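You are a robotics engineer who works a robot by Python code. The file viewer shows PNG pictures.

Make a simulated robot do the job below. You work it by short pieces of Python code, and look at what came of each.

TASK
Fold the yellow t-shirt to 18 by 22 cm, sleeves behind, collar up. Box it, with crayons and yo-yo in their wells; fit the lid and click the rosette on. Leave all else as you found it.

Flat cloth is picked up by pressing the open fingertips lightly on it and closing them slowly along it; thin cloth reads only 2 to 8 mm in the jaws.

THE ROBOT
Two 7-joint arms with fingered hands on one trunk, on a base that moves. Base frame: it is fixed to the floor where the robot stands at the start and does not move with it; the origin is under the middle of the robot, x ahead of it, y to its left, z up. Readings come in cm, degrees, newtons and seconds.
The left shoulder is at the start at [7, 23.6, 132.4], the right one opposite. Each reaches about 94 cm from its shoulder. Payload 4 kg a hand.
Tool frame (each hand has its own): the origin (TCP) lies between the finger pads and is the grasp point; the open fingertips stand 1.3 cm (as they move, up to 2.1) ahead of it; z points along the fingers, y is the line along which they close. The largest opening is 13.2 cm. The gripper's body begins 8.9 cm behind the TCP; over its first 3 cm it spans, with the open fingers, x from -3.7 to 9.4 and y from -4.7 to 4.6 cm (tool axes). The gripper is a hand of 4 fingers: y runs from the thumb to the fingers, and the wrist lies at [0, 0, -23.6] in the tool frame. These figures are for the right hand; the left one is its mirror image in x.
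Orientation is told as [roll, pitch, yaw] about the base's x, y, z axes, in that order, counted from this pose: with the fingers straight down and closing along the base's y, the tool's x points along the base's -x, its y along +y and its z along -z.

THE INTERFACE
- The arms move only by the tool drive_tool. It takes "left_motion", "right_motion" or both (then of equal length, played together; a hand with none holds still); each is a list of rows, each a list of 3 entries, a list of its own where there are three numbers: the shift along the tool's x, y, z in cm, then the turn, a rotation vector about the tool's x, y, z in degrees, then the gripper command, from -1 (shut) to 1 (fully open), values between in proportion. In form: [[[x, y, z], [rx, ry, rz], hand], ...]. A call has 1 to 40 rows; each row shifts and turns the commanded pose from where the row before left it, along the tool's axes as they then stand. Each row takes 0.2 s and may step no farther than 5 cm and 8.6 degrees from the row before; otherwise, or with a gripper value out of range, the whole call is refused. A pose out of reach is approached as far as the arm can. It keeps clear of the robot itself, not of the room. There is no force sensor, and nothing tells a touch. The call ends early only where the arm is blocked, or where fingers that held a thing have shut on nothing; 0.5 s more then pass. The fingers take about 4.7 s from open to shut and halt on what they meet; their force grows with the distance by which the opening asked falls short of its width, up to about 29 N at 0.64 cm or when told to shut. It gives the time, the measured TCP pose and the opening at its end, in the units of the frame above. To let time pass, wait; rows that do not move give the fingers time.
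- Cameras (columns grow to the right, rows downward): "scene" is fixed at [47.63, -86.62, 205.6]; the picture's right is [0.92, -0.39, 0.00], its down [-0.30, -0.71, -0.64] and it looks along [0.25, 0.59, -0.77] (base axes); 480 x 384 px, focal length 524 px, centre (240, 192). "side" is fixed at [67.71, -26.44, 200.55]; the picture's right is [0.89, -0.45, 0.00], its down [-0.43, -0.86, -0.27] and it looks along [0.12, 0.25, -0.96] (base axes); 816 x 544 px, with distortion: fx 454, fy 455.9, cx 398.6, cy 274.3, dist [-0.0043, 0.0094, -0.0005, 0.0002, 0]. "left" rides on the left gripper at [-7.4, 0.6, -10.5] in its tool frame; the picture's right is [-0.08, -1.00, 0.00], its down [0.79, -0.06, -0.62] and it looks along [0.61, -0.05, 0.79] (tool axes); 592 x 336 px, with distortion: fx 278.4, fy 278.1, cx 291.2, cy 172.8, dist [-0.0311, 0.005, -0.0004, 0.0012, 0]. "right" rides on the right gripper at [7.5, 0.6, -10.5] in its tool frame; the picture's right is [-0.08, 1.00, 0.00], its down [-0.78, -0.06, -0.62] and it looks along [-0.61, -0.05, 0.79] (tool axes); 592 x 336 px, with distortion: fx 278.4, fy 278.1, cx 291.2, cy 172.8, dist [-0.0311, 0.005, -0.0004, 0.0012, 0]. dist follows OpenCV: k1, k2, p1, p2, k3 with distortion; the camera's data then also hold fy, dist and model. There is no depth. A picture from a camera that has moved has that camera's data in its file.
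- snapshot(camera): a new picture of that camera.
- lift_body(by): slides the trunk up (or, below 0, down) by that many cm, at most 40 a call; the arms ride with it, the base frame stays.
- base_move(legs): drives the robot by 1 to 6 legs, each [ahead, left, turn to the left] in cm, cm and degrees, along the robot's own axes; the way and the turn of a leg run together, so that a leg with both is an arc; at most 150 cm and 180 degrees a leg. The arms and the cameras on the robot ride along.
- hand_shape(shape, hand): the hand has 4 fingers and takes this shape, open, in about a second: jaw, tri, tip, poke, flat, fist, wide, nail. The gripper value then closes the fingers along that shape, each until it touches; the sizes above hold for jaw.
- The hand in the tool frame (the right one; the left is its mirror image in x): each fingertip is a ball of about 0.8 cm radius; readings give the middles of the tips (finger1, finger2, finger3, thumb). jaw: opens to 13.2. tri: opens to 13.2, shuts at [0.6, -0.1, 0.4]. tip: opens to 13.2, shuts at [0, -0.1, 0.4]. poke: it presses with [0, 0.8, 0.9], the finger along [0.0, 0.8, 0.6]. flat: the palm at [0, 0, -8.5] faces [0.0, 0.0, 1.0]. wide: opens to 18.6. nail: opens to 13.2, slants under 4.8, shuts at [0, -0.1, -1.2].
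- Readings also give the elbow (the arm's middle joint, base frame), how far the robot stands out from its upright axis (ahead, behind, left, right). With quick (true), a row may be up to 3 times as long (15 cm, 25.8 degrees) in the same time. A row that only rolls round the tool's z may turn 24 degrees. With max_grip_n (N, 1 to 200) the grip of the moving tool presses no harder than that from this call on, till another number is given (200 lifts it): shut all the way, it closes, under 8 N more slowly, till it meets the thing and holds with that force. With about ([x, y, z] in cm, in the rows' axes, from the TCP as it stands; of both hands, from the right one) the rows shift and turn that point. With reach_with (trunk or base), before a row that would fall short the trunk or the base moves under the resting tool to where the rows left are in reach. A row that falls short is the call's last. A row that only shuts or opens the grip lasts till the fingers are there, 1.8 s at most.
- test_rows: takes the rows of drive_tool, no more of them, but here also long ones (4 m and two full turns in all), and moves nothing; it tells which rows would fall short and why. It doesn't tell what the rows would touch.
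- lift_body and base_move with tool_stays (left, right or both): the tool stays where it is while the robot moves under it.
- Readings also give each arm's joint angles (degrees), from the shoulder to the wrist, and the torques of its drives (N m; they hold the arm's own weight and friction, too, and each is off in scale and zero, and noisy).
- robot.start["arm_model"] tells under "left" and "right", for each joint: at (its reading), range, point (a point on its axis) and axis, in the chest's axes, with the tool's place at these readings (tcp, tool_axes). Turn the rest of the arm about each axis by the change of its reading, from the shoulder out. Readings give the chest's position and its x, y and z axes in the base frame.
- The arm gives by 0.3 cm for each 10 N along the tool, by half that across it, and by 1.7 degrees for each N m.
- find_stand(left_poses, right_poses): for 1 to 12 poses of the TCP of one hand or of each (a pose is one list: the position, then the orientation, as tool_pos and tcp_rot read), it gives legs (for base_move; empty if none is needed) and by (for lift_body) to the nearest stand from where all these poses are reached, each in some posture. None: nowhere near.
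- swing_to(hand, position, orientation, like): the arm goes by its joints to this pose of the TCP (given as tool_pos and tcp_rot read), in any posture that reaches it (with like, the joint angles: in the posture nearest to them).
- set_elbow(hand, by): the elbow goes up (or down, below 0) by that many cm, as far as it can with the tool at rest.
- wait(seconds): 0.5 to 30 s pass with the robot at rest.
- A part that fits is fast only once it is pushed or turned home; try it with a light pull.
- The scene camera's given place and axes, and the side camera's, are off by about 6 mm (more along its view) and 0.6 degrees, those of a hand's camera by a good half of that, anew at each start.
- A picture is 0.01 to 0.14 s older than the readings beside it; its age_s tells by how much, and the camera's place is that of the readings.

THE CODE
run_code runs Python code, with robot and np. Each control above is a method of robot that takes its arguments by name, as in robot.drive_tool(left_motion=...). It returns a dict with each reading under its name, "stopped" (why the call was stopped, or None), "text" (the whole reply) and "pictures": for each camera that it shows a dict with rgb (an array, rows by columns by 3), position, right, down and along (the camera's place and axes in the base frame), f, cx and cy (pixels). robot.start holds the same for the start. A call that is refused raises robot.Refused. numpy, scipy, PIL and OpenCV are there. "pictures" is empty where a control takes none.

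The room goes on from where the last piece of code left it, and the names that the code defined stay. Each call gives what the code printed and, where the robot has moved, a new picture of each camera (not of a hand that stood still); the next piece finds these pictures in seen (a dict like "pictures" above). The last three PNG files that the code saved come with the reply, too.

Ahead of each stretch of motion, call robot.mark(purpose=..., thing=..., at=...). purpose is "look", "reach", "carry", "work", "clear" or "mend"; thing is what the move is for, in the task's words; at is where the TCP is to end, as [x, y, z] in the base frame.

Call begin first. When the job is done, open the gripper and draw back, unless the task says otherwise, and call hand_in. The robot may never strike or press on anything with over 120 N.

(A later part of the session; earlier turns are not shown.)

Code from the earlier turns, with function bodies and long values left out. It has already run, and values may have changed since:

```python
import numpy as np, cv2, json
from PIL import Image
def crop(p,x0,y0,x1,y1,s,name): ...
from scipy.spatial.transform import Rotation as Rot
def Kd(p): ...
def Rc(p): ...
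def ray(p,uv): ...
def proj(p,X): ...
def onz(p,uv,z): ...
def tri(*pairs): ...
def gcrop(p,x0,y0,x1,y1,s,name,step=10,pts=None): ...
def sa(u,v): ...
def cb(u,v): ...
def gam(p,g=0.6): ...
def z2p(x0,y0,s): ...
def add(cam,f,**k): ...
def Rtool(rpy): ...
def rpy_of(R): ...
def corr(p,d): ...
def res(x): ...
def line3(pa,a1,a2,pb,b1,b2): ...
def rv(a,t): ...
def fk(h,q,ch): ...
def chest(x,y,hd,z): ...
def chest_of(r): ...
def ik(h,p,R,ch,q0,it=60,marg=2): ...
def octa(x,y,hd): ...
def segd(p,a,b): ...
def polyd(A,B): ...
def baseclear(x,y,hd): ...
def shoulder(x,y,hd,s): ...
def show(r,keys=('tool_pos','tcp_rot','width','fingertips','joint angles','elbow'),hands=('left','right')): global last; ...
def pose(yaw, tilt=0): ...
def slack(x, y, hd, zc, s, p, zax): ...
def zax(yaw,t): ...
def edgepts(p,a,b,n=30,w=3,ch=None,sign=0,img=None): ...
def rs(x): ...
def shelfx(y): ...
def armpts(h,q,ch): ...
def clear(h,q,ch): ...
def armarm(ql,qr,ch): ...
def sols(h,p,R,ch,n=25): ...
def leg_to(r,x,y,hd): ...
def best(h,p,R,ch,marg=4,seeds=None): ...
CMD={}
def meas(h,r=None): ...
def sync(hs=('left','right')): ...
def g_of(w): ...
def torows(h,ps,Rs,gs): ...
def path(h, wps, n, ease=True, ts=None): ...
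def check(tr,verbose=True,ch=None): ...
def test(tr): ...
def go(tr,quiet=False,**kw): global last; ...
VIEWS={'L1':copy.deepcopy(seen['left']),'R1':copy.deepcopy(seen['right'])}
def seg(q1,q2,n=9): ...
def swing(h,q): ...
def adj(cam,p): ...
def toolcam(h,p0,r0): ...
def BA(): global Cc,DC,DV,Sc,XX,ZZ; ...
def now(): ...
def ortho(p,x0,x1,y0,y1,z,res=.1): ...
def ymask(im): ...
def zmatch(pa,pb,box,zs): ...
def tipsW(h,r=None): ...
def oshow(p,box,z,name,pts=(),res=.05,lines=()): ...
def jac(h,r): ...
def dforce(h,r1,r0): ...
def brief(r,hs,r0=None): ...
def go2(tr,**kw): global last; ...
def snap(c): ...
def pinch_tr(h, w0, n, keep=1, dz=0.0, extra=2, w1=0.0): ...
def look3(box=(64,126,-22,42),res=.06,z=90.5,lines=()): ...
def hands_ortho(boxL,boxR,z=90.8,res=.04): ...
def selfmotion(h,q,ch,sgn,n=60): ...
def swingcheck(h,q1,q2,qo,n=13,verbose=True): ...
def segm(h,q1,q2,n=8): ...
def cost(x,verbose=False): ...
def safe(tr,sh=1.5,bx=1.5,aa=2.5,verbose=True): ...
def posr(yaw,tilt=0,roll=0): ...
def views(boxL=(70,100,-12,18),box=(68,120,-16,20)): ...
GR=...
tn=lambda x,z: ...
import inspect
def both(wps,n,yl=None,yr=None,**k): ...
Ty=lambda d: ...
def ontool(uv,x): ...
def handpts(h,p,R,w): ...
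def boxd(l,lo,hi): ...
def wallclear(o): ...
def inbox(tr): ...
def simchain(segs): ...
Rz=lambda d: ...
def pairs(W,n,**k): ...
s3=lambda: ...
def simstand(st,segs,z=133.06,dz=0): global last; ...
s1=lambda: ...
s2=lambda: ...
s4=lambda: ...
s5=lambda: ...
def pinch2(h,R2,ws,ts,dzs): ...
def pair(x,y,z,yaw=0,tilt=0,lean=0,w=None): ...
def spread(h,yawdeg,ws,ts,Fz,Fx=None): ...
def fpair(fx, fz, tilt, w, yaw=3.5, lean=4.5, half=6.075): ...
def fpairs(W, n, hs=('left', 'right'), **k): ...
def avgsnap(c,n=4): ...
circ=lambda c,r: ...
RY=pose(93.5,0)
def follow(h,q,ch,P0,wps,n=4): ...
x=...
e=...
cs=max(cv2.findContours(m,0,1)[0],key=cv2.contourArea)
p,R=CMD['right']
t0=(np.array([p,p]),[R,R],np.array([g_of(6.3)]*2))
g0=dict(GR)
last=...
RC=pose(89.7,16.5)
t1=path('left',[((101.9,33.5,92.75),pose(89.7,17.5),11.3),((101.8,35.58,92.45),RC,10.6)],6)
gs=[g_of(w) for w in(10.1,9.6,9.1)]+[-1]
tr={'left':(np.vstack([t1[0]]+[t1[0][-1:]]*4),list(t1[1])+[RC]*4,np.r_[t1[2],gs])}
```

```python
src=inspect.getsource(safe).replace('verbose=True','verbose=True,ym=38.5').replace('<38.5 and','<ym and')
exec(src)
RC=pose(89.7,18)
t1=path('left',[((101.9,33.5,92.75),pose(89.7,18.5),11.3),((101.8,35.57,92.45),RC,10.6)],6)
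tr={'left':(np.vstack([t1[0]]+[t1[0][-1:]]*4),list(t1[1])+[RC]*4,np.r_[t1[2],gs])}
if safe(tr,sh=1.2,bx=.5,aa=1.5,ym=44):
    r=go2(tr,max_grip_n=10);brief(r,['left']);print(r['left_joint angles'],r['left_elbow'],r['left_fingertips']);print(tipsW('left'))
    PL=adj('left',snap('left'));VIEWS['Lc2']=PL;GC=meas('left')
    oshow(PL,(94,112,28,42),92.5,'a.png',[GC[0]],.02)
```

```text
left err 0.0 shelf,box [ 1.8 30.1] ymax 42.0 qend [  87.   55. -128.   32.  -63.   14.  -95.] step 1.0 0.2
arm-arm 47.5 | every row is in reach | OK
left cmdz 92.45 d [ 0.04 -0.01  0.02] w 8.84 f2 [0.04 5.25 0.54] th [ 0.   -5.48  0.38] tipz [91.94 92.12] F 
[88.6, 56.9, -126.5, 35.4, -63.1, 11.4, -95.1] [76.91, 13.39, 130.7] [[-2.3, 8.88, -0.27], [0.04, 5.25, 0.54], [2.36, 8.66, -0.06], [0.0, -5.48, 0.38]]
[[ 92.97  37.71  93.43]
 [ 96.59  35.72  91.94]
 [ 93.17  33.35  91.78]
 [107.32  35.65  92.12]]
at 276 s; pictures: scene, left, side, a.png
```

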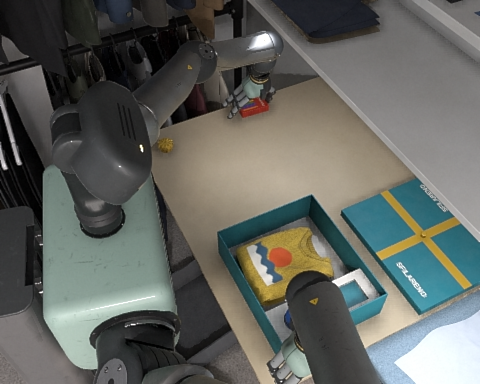

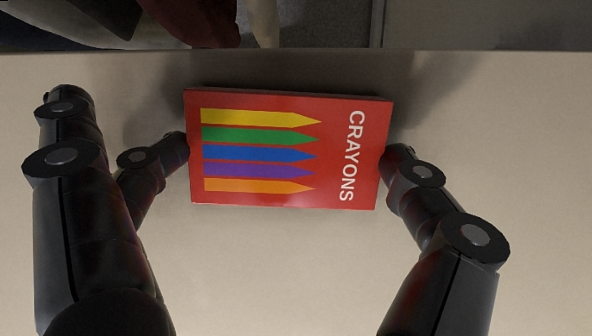

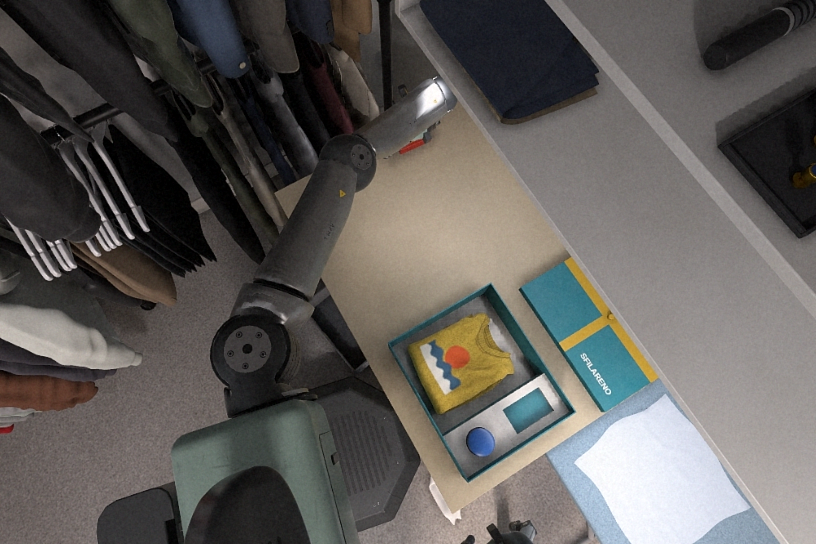

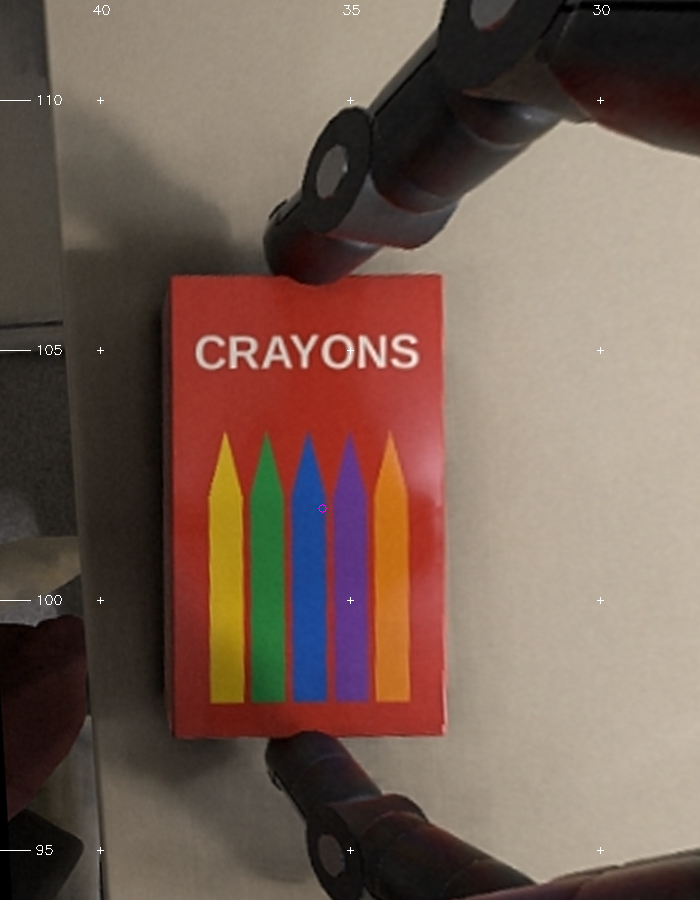

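```python
pg,Rg=GC
Rb0=Rz(.35);cb0=np.array([101.88,35.85,92.5])
Brel=(Rg.T@(cb0-pg),Rg.T@Rb0)
def hand_for_box(c,yaw,roll=0):
    Rb=Rz(yaw)@rv([1,0,0],np.radians(roll));R=Rb@Brel[1].T;return np.array(c)-R@Brel[0],R
pw,Rw=hand_for_box((92.9,-40.7,102.6),3.5,-5);print(pw,Rw[:,2],rpy_of(Rw))
tr={'left':path('left',[((101.2,34.6,93.6),RC),((96,27,95),RC),((91,12,100),pose(90,17)),((90,-8,105),pose(91,15)),((91.8,-30,105.5),Rw),(pw,Rw)],26)}
if safe(tr,sh=1.2,bx=.5,aa=1.5,ym=44):
    robot.mark(purpose='carry',thing='crayons',at=[92.9,-40.7,98])
    r=go2(tr);brief(r,['left']);print(r['left_joint angles'],r['left_elbow'],r['left_fingertips'])
```

```text
[ 92.88 -40.99 102.6 ] [-0.01  0.23 -0.97] [ -0.16 -13.1   92.87]
left err 0.0 shelf,box [ 1.5 10.1] ymax 40.9 qend [ 108.   -7. -119.   76.  -78.   26.   -0.] step 4.0 0.6
arm-arm 10.6 | every row is in reach | OK
left cmdz 102.60 d [-0.04 -0.05  0.01] w 9.62 f2 [0.04 5.25 0.54] th [-0.09 -5.43  0.29] tipz [102.06 102.37] F 
[112.6, -7.6, -123.5, 80.3, -71.7, 29.3, 4.1] [82.4, -22.79, 144.51] [[-2.22, 8.08, 0.27], [0.04, 5.25, 0.54], [2.32, 7.68, 0.39], [-0.09, -5.43, 0.29]]
at 283 s; pictures: scene, left, side
```

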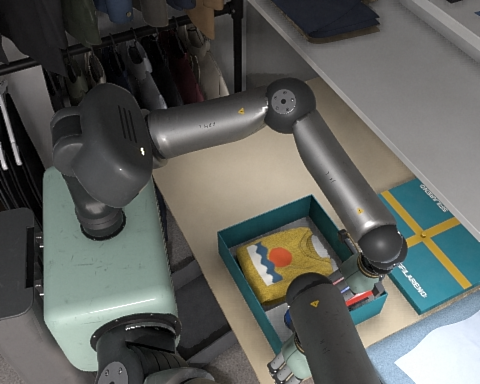

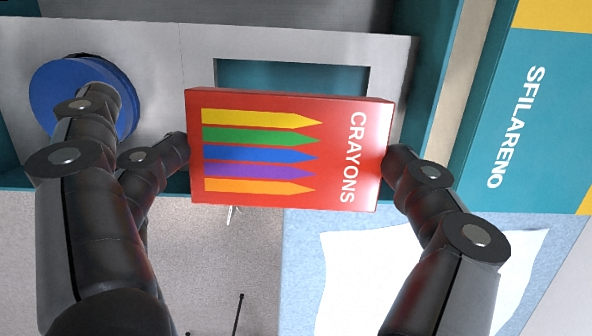

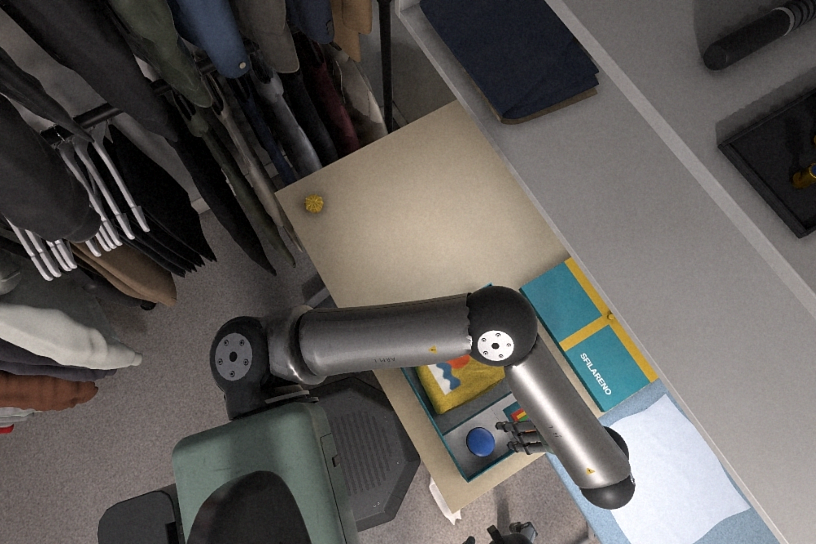

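```python
PL=avgsnap('left');VIEWS['Lc3']=PL
gcrop(PL,195,40,405,130,6,'b.png')
p,R=meas('left');c=p+R@Brel[0];Rb=R@Brel[1]
foot=[c+Rb@[sx*4.625,sy*2.725,-2.05] for sx,sy in((1,1),(1,-1),(-1,-1),(-1,1),(1,1))]
print(np.array(foot).round(2))
oshow(PL,(76,103,-47,-33),96.6,'a.png',[],.025,[foot])
PRw=adj('right',VIEWS['Rw']);print([onz(PRw,uv,96.6).round(2) for uv in((3,45),(143,28),(175,111),(56,124))])
```

```text
[[ 97.34 -37.95 100.33]
 [ 97.65 -43.37 100.82]
 [ 88.42 -43.91 100.81]
 [ 88.1  -38.49 100.33]
 [ 97.34 -37.95 100.33]]
[array([ 97.89, -43.34,  96.6 ]), array([ 88.32, -43.9 ,  96.6 ]), array([ 87.86, -38.26,  96.6 ]), array([ 97.46, -37.56,  96.6 ])]
at 283 s; pictures: b.png, a.png
```

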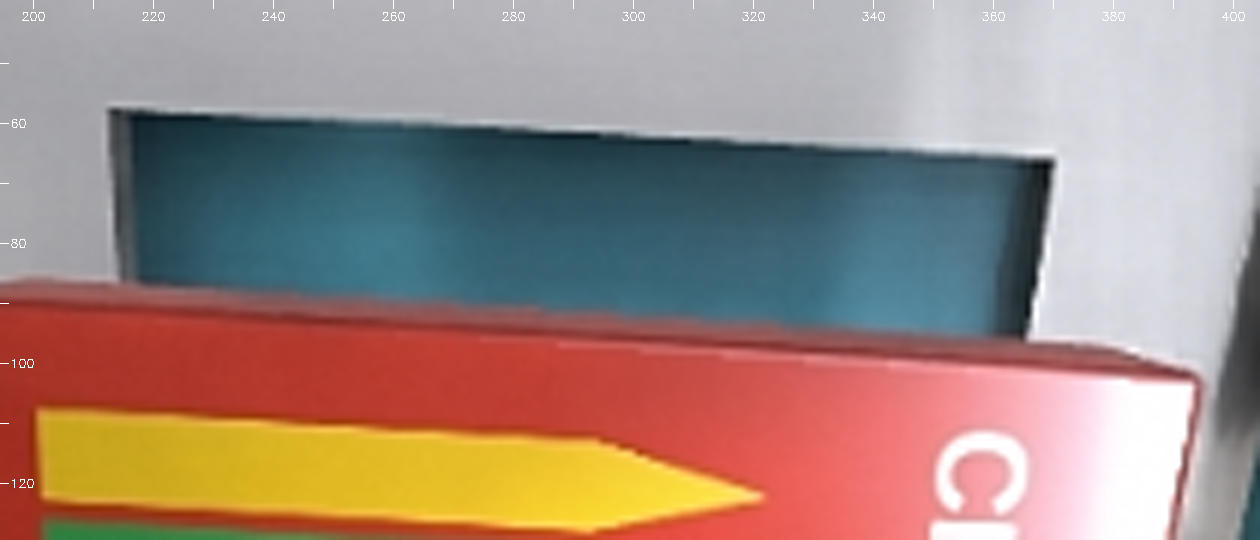

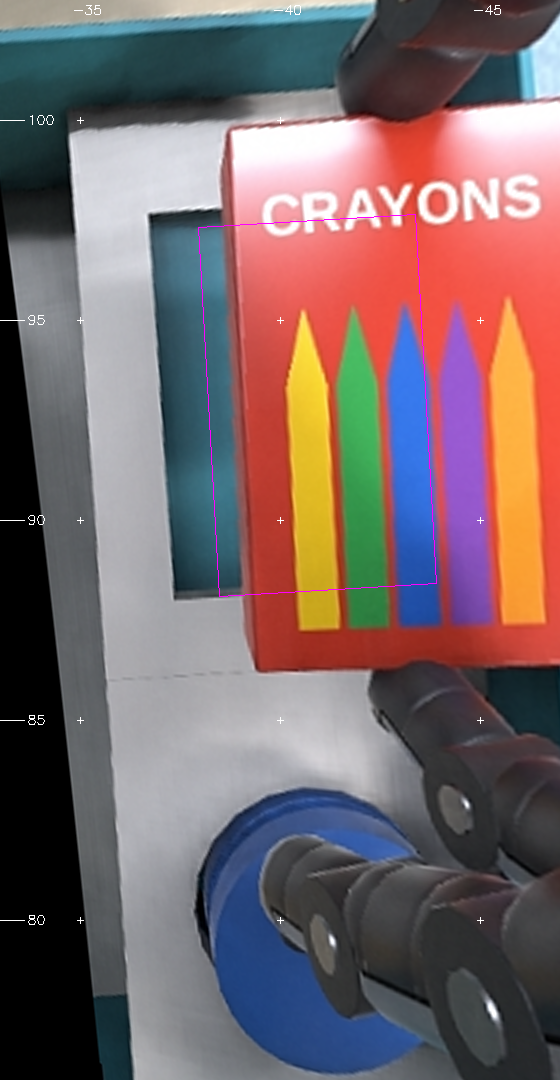

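```python
p1,R1=hand_for_box((93.0,-39.65,99.45),3.6,-8)
tr={'left':path('left',[(p1+[0,-.2,1.3],R1),(p1,R1)],5)}
print(wallclear(handpts('left',p1-[0,0,1.25],R1,9.3)))
if safe(tr,sh=1.2,bx=.5,aa=1.5,ym=44):
    r=go2(tr);brief(r,['left']);print(r['left_fingertips'])
    PL=avgsnap('left');p,R=meas('left');c=p+R@Brel[0];Rb=R@Brel[1]
    foot=[c+Rb@[sx*4.625,sy*2.725,-2.05] for sx,sy in((1,1),(1,-1),(-1,-1),(-1,1),(1,1))];print(np.array(foot).round(2))
    oshow(PL,(84,102,-46,-34),96.6,'a.png',[],.02,[foot])
```

```text
{'front': 12.4, 'back': 0.6, 'left': 22.3, 'right': 1.5, 'insert': 0.4}
left err 0.0 shelf,box [8.5 7.1] ymax -4.8 qend [ 109.   -4. -124.   82.  -68.   25.    5.] step 0.8 1.3
arm-arm 10.8 | every row is in reach | OK
left cmdz 99.46 d [-0.01 -0.03  0.03] w 9.62 f2 [0.04 5.25 0.54] th [-0.09 -5.43  0.29] tipz [98.93 99.24] F 
[[-2.22, 8.08, 0.27], [0.04, 5.25, 0.54], [2.32, 7.68, 0.39], [-0.09, -5.43, 0.29]]
[[ 97.45 -36.96  97.09]
 [ 97.8  -42.34  97.82]
 [ 88.57 -42.95  97.81]
 [ 88.22 -37.56  97.08]
 [ 97.45 -36.96  97.09]]
at 284 s; pictures: scene, left, side, a.png
```

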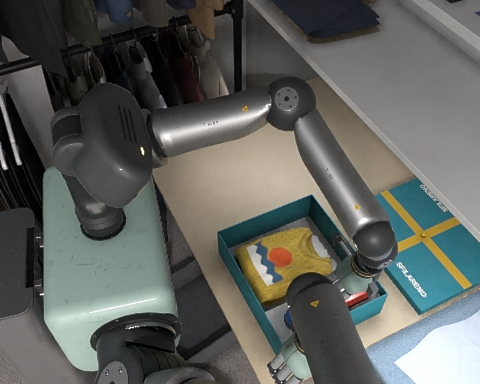

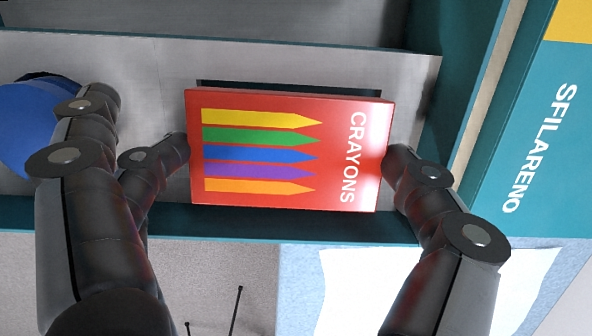

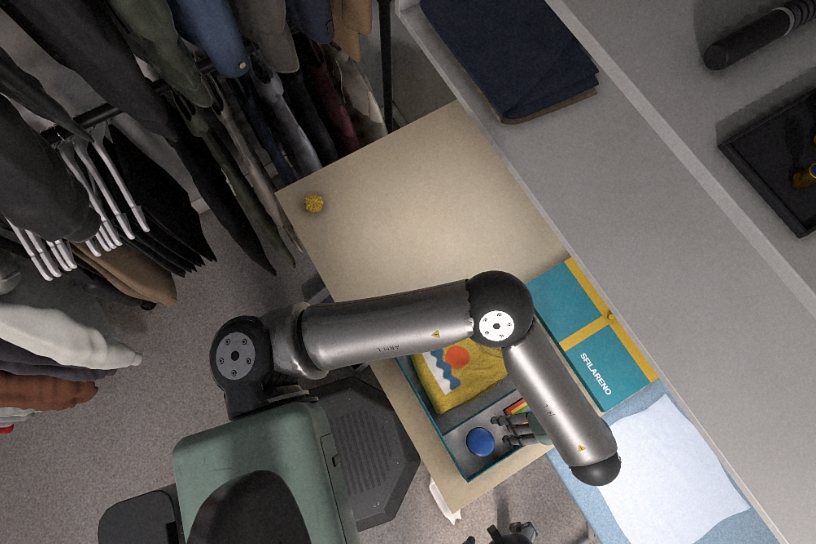

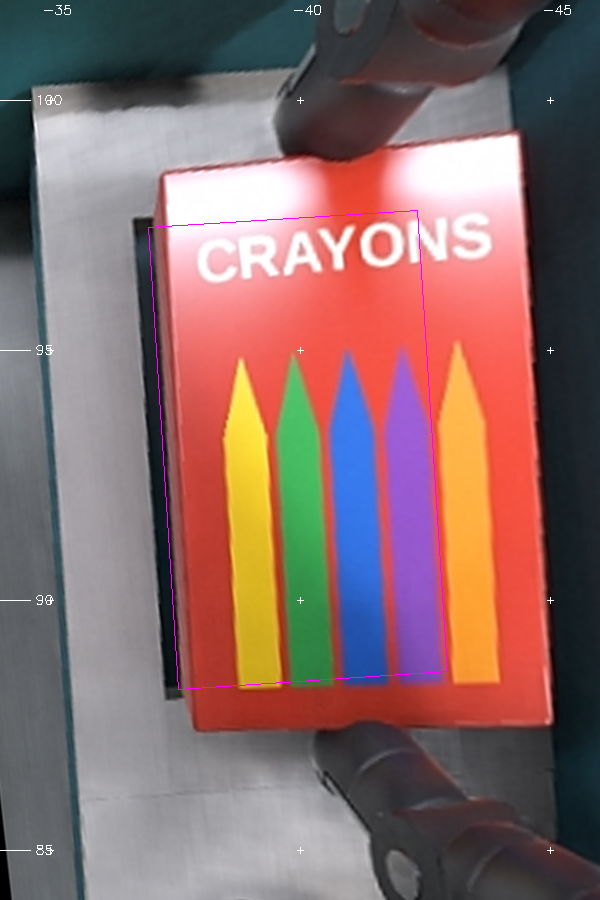

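```python
r0=last
p2=p1+[0,.1,-1.25]
tr={'left':path('left',[(p1+[0,.1,-.2],R1),(p2,R1)],6)}
r=go2(tr);brief(r,['left'],r0);print(r['left_fingertips'],tipsW('left'))
PL=avgsnap('left');oshow(PL,(84,102,-46,-34),96.6,'a.png',[],.02)
```

```text
left cmdz 98.21 d [-0.05 -0.02  0.06] w 9.62 f2 [0.04 5.25 0.54] th [-0.09 -5.43  0.29] tipz [97.71 98.02] F [-1. -0.  1.]
[[-2.22, 8.08, 0.27], [0.04, 5.25, 0.54], [2.32, 7.68, 0.39], [-0.09, -5.43, 0.29]] [[ 84.74 -38.05  98.38]
 [ 87.69 -40.07  97.71]
 [ 85.38 -42.47  97.44]
 [ 98.35 -39.44  98.02]]
at 285 s; pictures: scene, left, side, a.png
```

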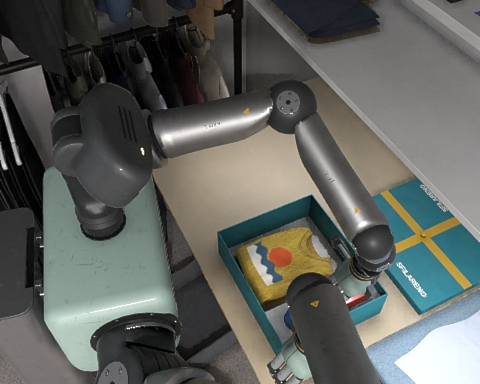

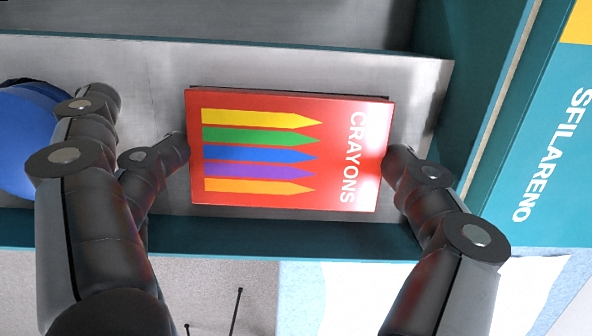

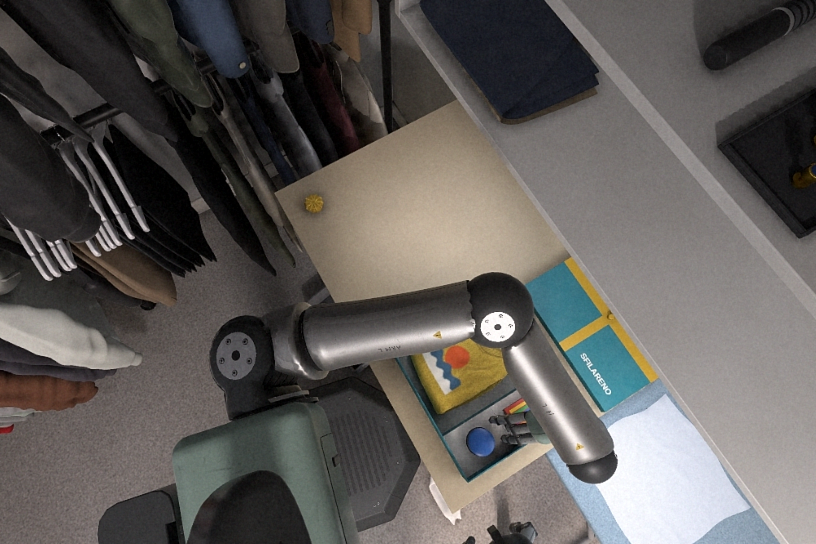

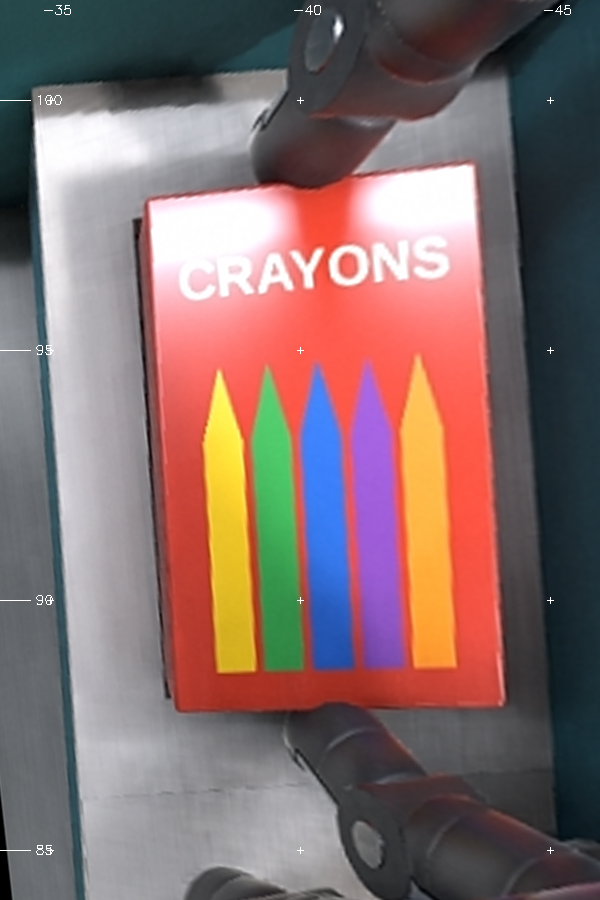

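```python
robot.mark(purpose='clear',thing='crayons',at=[92,-38,104])
p,R=CMD['left'];t0=(np.array([p,p]),[R,R],np.array([g_of(9.9)]*2));g0=dict(GR)
GR['left']=g_of(9.9);t1=path('left',[(p+[-.15,0,2.5],R,9.9),(p+[-.3,1.5,5.5],R,9.9)],6);GR.update(g0)
tr={'left':(np.vstack([t0[0],t1[0]]),t0[1]+t1[1],np.r_[t0[2],t1[2]])}
inbox(tr)
if safe(tr,bx=.5,aa=1.5):
    r=go2(tr);brief(r,['left']);print(r['left_fingertips'])
    PL=avgsnap('left');VIEWS['Lc4']=PL
    a=oshow(PL,(75,103,-47,-34),97.8,None,[],.025);b=oshow(avgsnap('scene'),(75,103,-47,-34),97.8,None,[],.025);Image.fromarray(np.hstack([a,b])).save('a.png')
```

```text
left {'front': 12.3, 'back': 0.3, 'left': 22.2, 'right': 1.6, 'insert': 0.4}
left err 0.0 shelf,box [8.1 5.9] ymax -4.8 qend [ 114.   -0. -122.   87.  -70.   26.    5.] step 1.2 0.0
arm-arm 12.0 | every row is in reach | OK
left cmdz 103.71 d [ 0.03 -0.05  0.03] w 9.88 f2 [-0.03  5.72  0.44] th [ 0.05 -5.96  0.33] tipz [103.29 103.43] F 
[[-2.24, 10.0, -1.04], [-0.03, 5.72, 0.44], [2.29, 10.02, -1.16], [0.05, -5.96, 0.33]]
at 288 s; pictures: scene, left, side, a.png
```

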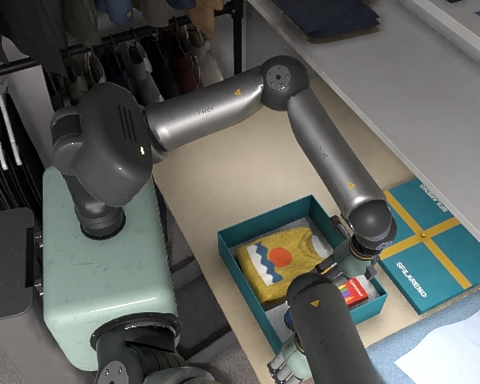

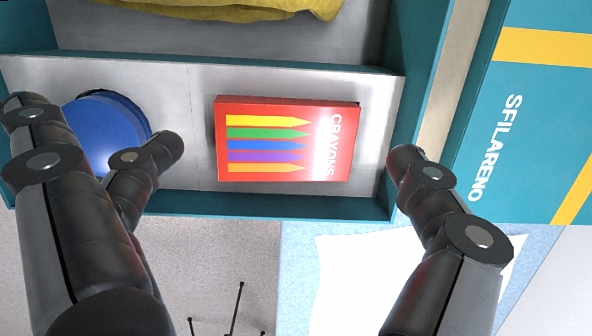

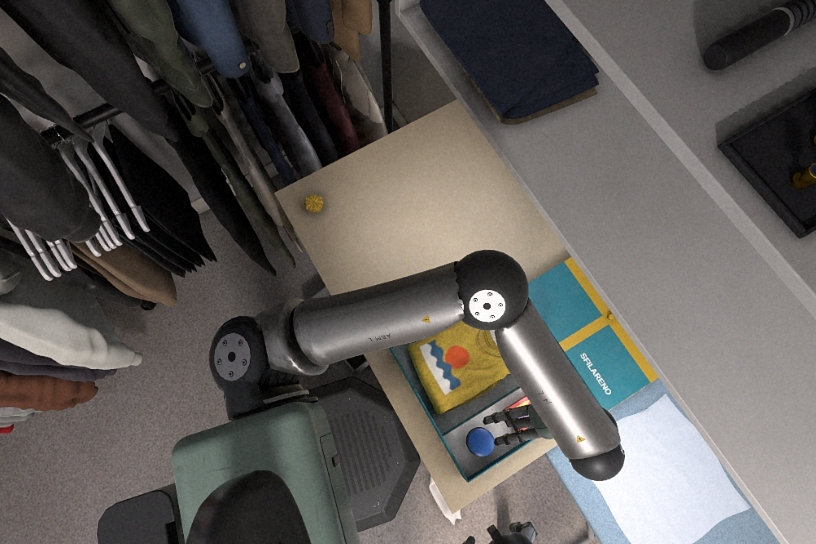

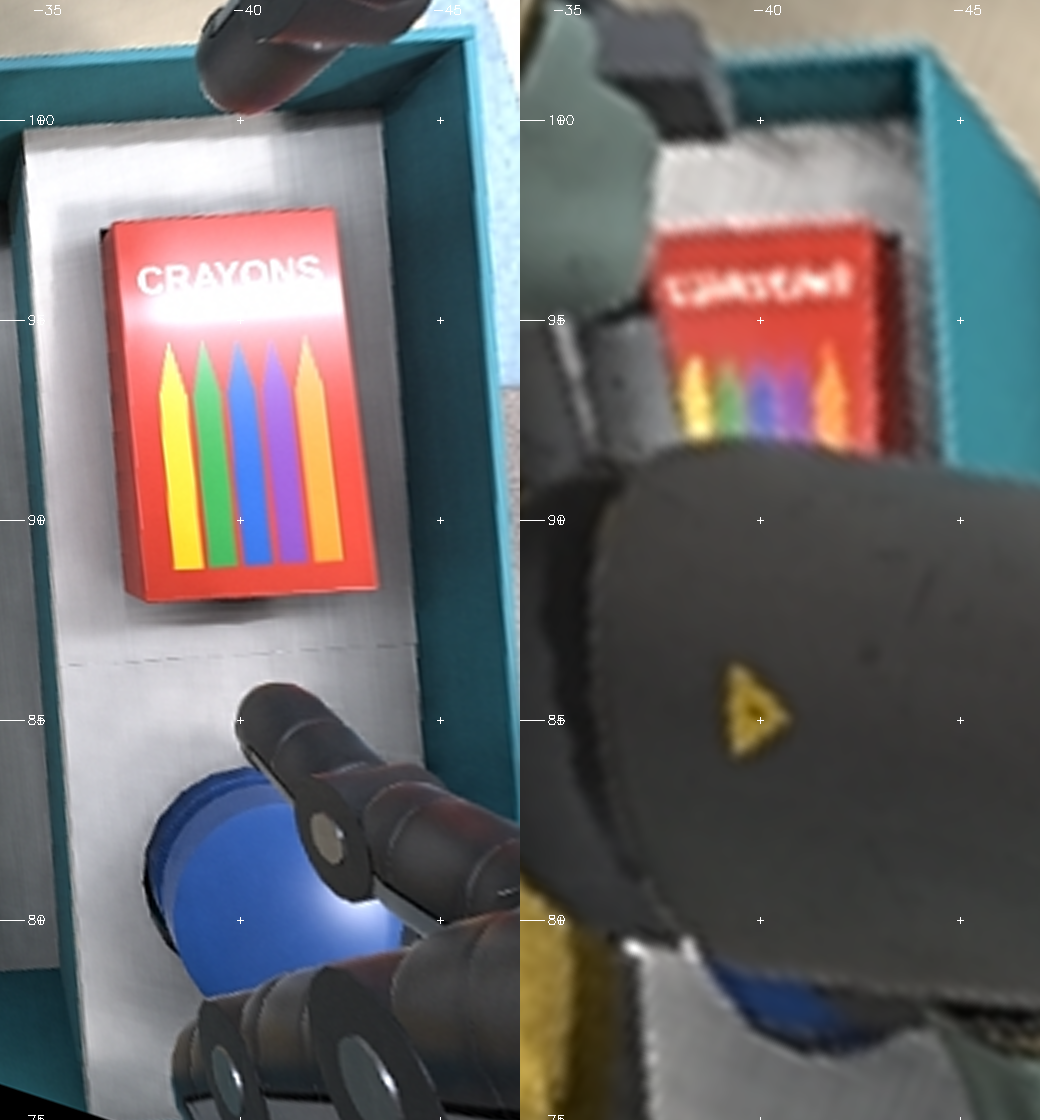

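```python
gcrop(PL,205,85,370,195,7,'b.png')
from scipy.optimize import least_squares
def fitrect(P,uvs,L,Wd,x0):
    loc=np.array([[L/2,Wd/2,0],[L/2,-Wd/2,0],[-L/2,-Wd/2,0],[-L/2,Wd/2,0]])
    def res(x):
        Rb=Rot.from_euler('xyz',x[3:],degrees=True).as_matrix();return np.concatenate([np.array(proj(P,x[:3]+Rb@l))-np.array(uv) for l,uv in zip(loc,uvs) if uv is not None])
    s=least_squares(res,x0);Rb=Rot.from_euler('xyz',s.x[3:],degrees=True).as_matrix();return s.x,np.array([s.x[:3]+Rb@l for l in loc]),np.abs(s.fun).max()
# corners from the ortho picture
oc=[(97.42,-36.87),(97.75,-42.35),(88.3,-43.45),(87.95,-37.65)]
uvs=[proj(PL,np.array([*c,97.8])) for c in oc];print(np.round(uvs,1))
x,cs,e=fitrect(PL,uvs,9.25,5.45,[93,-40,97.8,0,0,3.5]);print(x.round(2),cs.round(2),e)
```

```text
[[[359.9 107.8]]

 [[346.6 180.9]]

 [[217.9 181. ]]

 [[212.9 102.2]]]
Traceback (most recent call last):
  File "code153", line 11, in <module>
    x,cs,e=fitrect(PL,uvs,9.25,5.45,[93,-40,97.8,0,0,3.5]);print(x.round(2),cs.round(2),e)
           ~~~~~~~^^^^^^^^^^^^^^^^^^^^^^^^^^^^^^^^^^^^^^^^
  File "code153", line 7, in fitrect
    s=least_squares(res,x0);Rb=Rot.from_euler('xyz',s.x[3:],degrees=True).as_matrix();return s.x,np.array([s.x[:3]+Rb@l for l in loc]),np.abs(s.fun).max()
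ValueError: `f0` passed has more than 1 dimension.
at 288 s; pictures: b.png
```

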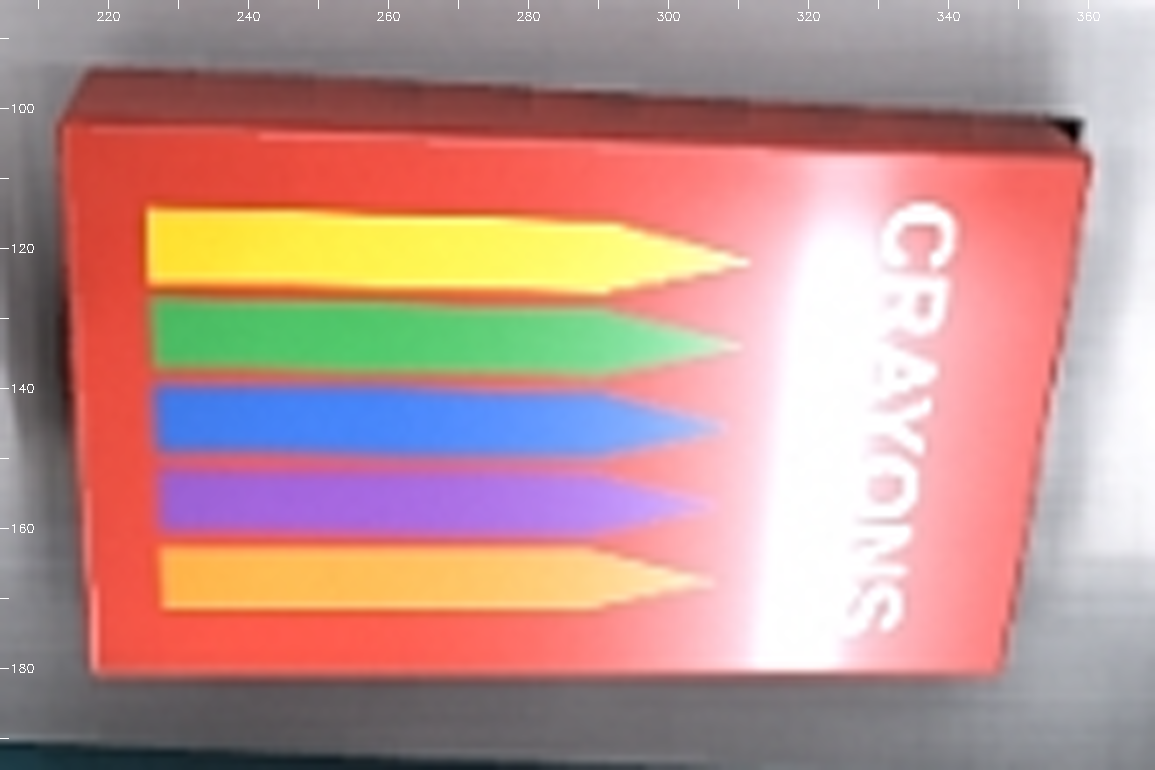

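```python
pj=lambda P,X:np.ravel(proj(P,np.array(X,float)))
def fitrect(P,uvs,L,Wd,x0):
    loc=np.array([[L/2,Wd/2,0],[L/2,-Wd/2,0],[-L/2,-Wd/2,0],[-L/2,Wd/2,0]])
    def res(x):
        Rb=Rot.from_euler('xyz',x[3:],degrees=True).as_matrix();return np.concatenate([pj(P,x[:3]+Rb@l)-np.array(uv) for l,uv in zip(loc,uvs) if uv is not None])
    s=least_squares(res,x0);Rb=Rot.from_euler('xyz',s.x[3:],degrees=True).as_matrix();return s.x,np.array([s.x[:3]+Rb@l for l in loc]),np.abs(s.fun).max()
x,cs,e=fitrect(PL,[(360.6,107.2),(347.4,181.0),(217.6,181.0),(212.9,102.0)],9.25,5.45,[93,-40,97.8,0,0,3.5]);print(x.round(2),cs.round(2),e)
Rb=Rot.from_euler('xyz',x[3:],degrees=True).as_matrix();print('bottom',(cs-2.05*Rb[:,2]).round(2))
print('well corner',onz(PL,(359.3,101.5),96.6),'box foot',onz(PL,(217,94.2),96.6))
```

```text
[ 92.96 -39.77  98.48  -0.37   5.55   3.45] [[ 97.39 -36.78  98.02]
 [ 97.72 -42.22  98.05]
 [ 88.53 -42.77  98.95]
 [ 88.2  -37.33  98.92]] 0.1589697132713752
bottom [[ 97.19 -36.8   95.98]
 [ 97.53 -42.24  96.01]
 [ 88.34 -42.8   96.91]
 [ 88.   -37.36  96.87]]
well corner [ 97.64 -36.72  96.6 ] box foot [ 87.95 -37.4   96.6 ]
at 288 s; pictures: none, as the robot has not moved
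```

```python
R=CMD['left'][1];d=Rz(3.5)@[1,0,0];pb=np.array([92.93,-39.75,98.6])
t1=path('left',[(pb+[0,0.1,2.2],R,9.9),(pb,R,9.9)],6)
ps=[pb+d*.12,pb+d*.25,pb+d*.25,pb+d*.25,pb+d*.1,pb];ws=[9.6,9.3,9.3,9.3,9.9,9.9]
tr={'left':(np.vstack([t1[0],ps]),t1[1]+[R]*6,np.r_[t1[2],[g_of(w) for w in ws]])}
inbox(tr);print(pb+R@[0,5.75,.45],pb+d*.25+R@[0,5.45,.45])
if safe(tr,bx=.5,aa=1.5):
    robot.mark(purpose='mend',thing='crayons',at=[93.2,-39.7,98.6])
    r=go2(tr);brief(r,['left']);print(r['left_fingertips'])
    PL=avgsnap('left');gcrop(PL,175,70,415,225,5,'b.png')
```

```text
left {'front': 12.3, 'back': 0.3, 'left': 22.3, 'right': 1.7, 'insert': 0.8}
[ 87.19 -39.97  98.14] [ 87.73 -39.94  98.14]
left err 0.0 shelf,box [8.2 6.3] ymax -4.7 qend [ 108.   -4. -125.   83.  -67.   24.    5.] step 1.1 0.0
arm-arm 12.1 | every row is in reach | OK
left cmdz 98.60 d [-0.03  0.02  0.05] w 9.92 f2 [0.06 5.75 0.56] th [ 0.05 -5.96  0.33] tipz [98.06 98.35] F 
[[-2.27, 10.19, -1.08], [0.06, 5.75, 0.56], [2.29, 10.02, -1.16], [0.05, -5.96, 0.33]]
at 290 s; pictures: scene, left, side, b.png
```

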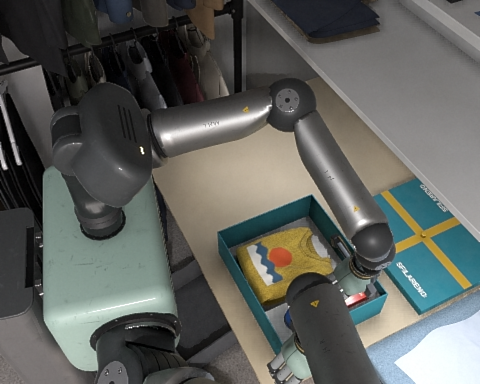

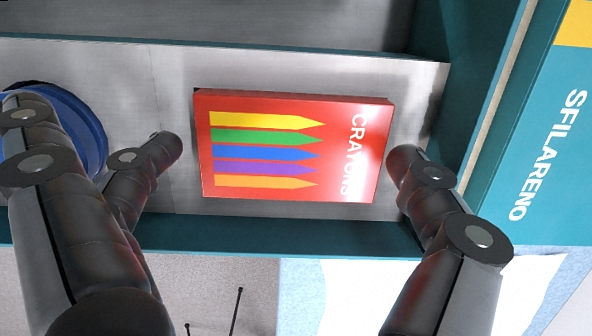

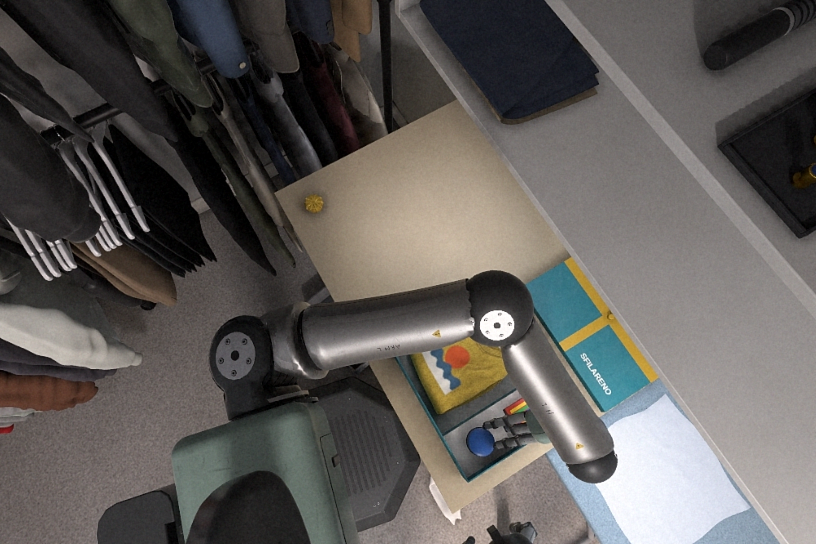

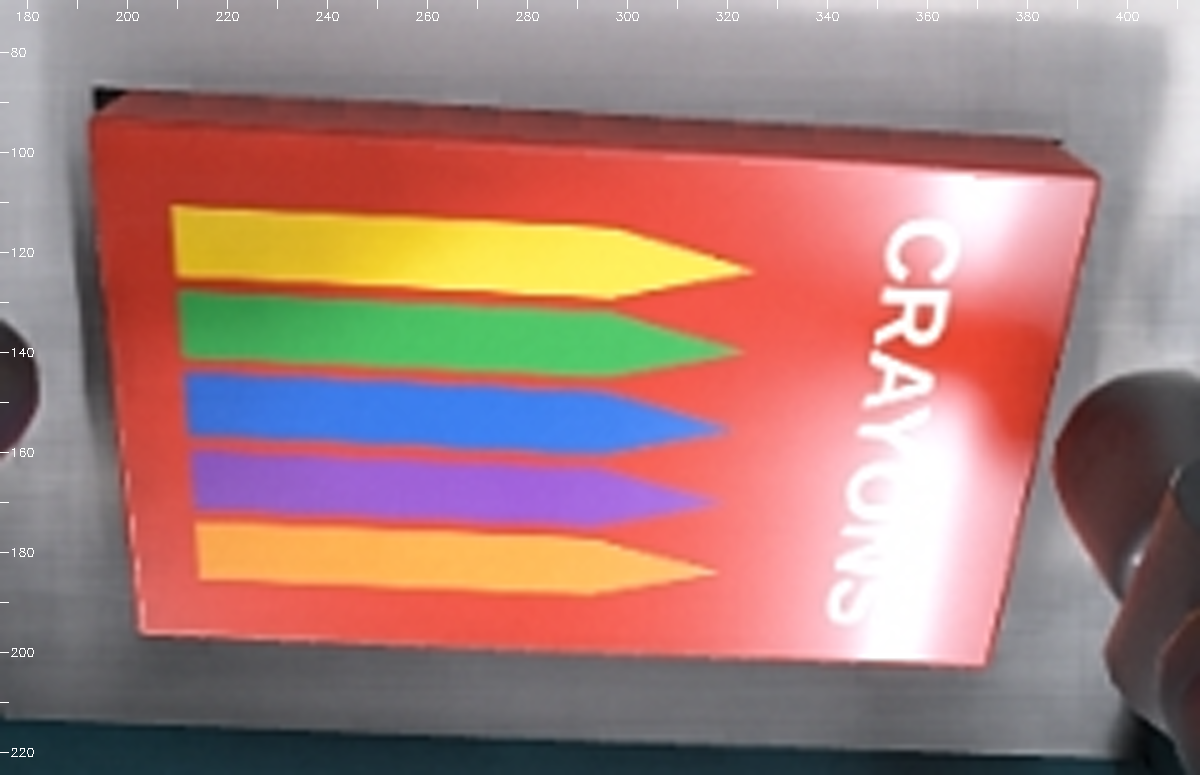

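```python
x,cs,e=fitrect(PL,[(394.6,105.0),(371.8,202.8),(202.2,196.2),(192.4,93.0)],9.25,5.45,[93,-40,97.8,0,0,3.5]);print(x.round(2),cs.round(2),e)
S=avgsnap('side');C=avgsnap('scene')
a=oshow(S,(104,140,-52,-10),92.06,None,[(122.66,-31)],.05);b=oshow(C,(104,140,-52,-10),92.06,None,[(122.66,-31)],.05);Image.fromarray(np.hstack([a,b])).save('a.png')
# stored hand views that show the stud
out=[]
for k,v in VIEWS.items():
    if k[0] in 'LR':
        try:
            u=pj(v,(122.66,-31,92.6));dist=np.linalg.norm(np.array(v['position'])-[122.66,-31,92.6])
            if 20<u[0]<570 and 20<u[1]<315 and np.dot(np.array([122.66,-31,92.6])-v['position'],v['along'])>0:
                print(k,u.round(0),round(dist));out.append(cv2.resize(v['rgb'][int(u[1])-18:int(u[1])+18,int(u[0])-18:int(u[0])+18],(360,360),interpolation=cv2.INTER_CUBIC))
        except Exception as ex: print(k,ex)
if out: Image.fromarray(np.hstack(out[:5])).save('b.png')
```

```text
[ 93.2  -39.7   97.91  -0.34   0.44   3.53] [[ 97.65 -36.7   97.86]
 [ 97.98 -42.14  97.89]
 [ 88.75 -42.71  97.96]
 [ 88.41 -37.27  97.93]] 0.15080864792213333
R4 [ 37. 210.] 41
at 290 s; pictures: a.png, b.png
```

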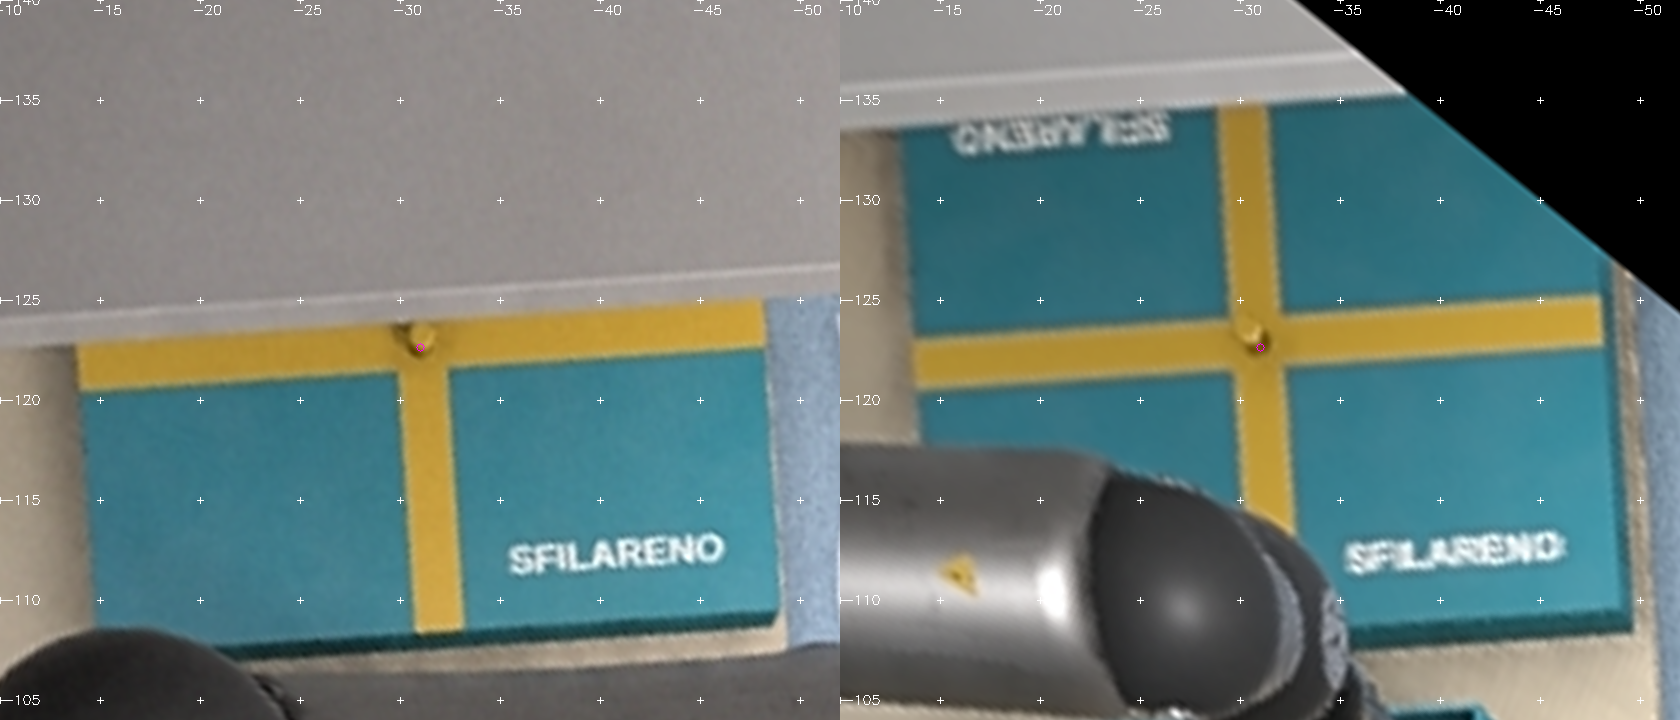

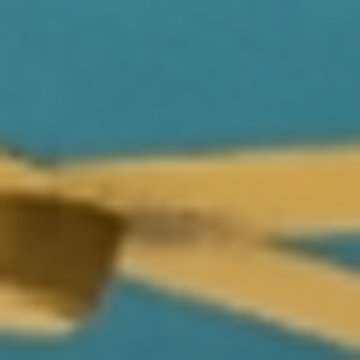

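```python
Rx=lambda d:rv([1,0,0],np.radians(d))
def lidhands(c,yaw,t,roll=5,w=7,gap=0.,hz=1.0,bias=.3,pitch=0):
    # c: centre of the lid's top; gap: finger clearance from the side wall (below 0: squeeze); hz: tip centre above the lid's lower edge
    Rl=Rz(yaw)@rv([0,1,0],np.radians(pitch));out={}
    for h,s in(('left',1),('right',-1)):
        R=Rl@Rx(-s*roll)@Ty(t)@pose(0 if s>0 else 180,0)
        F=np.array(c,float)+Rl@[bias,s*(17.15+.8+gap),hz-2.1]
        out[h]=(F-R@[2.3*s,w/2+.8,.5],R,w)
    return out
LC=np.array([122.66,-31.05,92.6])
for st in[(42.3,-33,3.5)]:
  print(st,baseclear(*st))
  for z in(133,125):
    for t in(40,45,52):
        for h in('left','right'):
            W=[lidhands(c,3.6,t,gap=g)[h][:2] for c,g in(((100,-31,108),3),((112,-31,99),2.5),(LC,1.5),(LC+[-5,0,7],-.5),((112,-30.5,103.5),-.5),((100,-30,104),-.5),((86.2,-29.05,103),-.5))]
            q=np.array(last[h+'_joint angles'],float);ch=chest(*st,z)
            o=follow(h,q,ch,W[0],W[:1],1);q0,e=ik(h,*W[0],ch,[110,10,-125,100,-50,-30,90 if h=='left' else -90],marg=1.5)
            o=follow(h,q0,ch,W[0],W[1:],3)
            print(z,t,h,'grasp',o[1][0],'err',[a[1] for a in o],'shelf',min(a[2][0] for a in o),'box',min(a[2][1] for a in o[:4]),'end',o[-1][0],o[-1][3])
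```

```text
(42.3, -33, 3.5) 1.9773106080049676
133 40 left grasp [ 47.   9. -31.  58. -26. -54. 146.] err [np.float64(0.0), np.float64(0.0), np.float64(0.0), np.float64(0.0), np.float64(0.0), np.float64(1.2)] shelf 4.8 box 2.1 end [  -6.  -22.    5.  142.  -57. -100.  131.] [ 49. -21. 100.]
133 40 right grasp [  93.   18. -133.   60.  -24.   -7. -125.] err [np.float64(0.0), np.float64(0.0), np.float64(0.0), np.float64(0.0), np.float64(0.0), np.float64(0.3)] shelf 1.1 box 7.4 end [ 105.   26. -115.  142.  -82.  -43.  -60.] [ 83. -67. 140.]
133 45 left grasp [ 48.  15. -43.  62. -24. -49. 156.] err [np.float64(0.0), np.float64(0.0), np.float64(0.0), np.float64(0.0), np.float64(0.0), np.float64(1.9)] shelf 6.9 box 2.1 end [ -5. -22.   9. 142. -80. -95. 151.] [ 49. -21. 100.]
133 45 right grasp [  93.   19. -135.   65.  -20.  -14. -125.] err [np.float64(0.0), np.float64(0.0), np.float64(0.0), np.float64(0.0), np.float64(0.0), np.float64(1.0)] shelf 3.1 box 6.5 end [ 110.   16. -124.  142.  -82.  -48.  -47.] [ 84. -61. 143.]
133 52 left grasp [ 47.  19. -52.  68. -14. -46. 158.] err [np.float64(0.0), np.float64(0.0), np.float64(0.0), np.float64(0.0), np.float64(0.0), np.float64(2.8)] shelf 8.8 box 4.3 end [ -3.  -6.   1. 142. -82. -91. 170.] [ 49. -13.  98.]
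133 52 right grasp [  93.   20. -138.   70.  -13.  -24. -125.] err [np.float64(0.0), np.float64(0.0), np.float64(0.0), np.float64(0.0), np.float64(0.0), np.float64(1.7)] shelf 5.8 box 5.1 end [ 117.  -11. -140.  142.  -82.  -52.  -15.] [ 81. -46. 146.]
125 40 left grasp [ 43.  -4. -10.  68.   0. -71. 103.] err [np.float64(0.0), np.float64(0.0), np.float64(0.0), np.float64(0.0), np.float64(0.0), np.float64(3.5)] shelf 4.8 box -2.7 end [   8.   -6.  -11.  142.  -19. -114.  117.] [ 56. -13.  91.]
125 40 right grasp [ 101.   21. -130.   67.  -31.   -6. -125.] err [np.float64(0.0), np.float64(0.0), np.float64(0.0), np.float64(0.0), np.float64(0.0), np.float64(1.9)] shelf 1.6 box 7.4 end [ 116.   30. -105.  142.  -82.  -24.  -65.] [ 80. -69. 138.]
125 45 left grasp [ 46.  10. -26.  70. -27. -63. 144.] err [np.float64(0.0), np.float64(0.0), np.float64(0.0), np.float64(0.0), np.float64(0.0), np.float64(4.2)] shelf 6.8 box -3.6 end [   7.  -22.   -1.  142.  -48. -114.  127.] [ 56. -21.  93.]
125 45 right grasp [ 101.   23. -131.   72.  -28.  -13. -124.] err [np.float64(0.0), np.float64(0.0), np.float64(0.0), np.float64(0.0), np.float64(0.0), np.float64(3.1)] shelf 3.5 box 6.5 end [ 119.   24. -110.  142.  -82.  -28.  -58.] [ 81. -66. 140.]
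125 52 left grasp [ 47.  18. -41.  76. -23. -55. 157.] err [np.float64(0.0), np.float64(0.0), np.float64(0.0), np.float64(0.0), np.float64(0.0), np.float64(5.5)] shelf 8.8 box -2.3 end [   5.  -22.   -1.  142.  -70. -110.  149.] [ 55. -21.  93.]
125 52 right grasp [ 101.   25. -133.   78.  -21.  -23. -125.] err [np.float64(0.0), np.float64(0.0), np.float64(0.0), np.float64(0.0), np.float64(0.0), np.float64(4.4)] shelf 6.2 box 5.1 end [ 124.   11. -120.  142.  -82.  -34.  -42.] [ 80. -58. 143.]
at 290 s; pictures: none, as the robot has not moved
```

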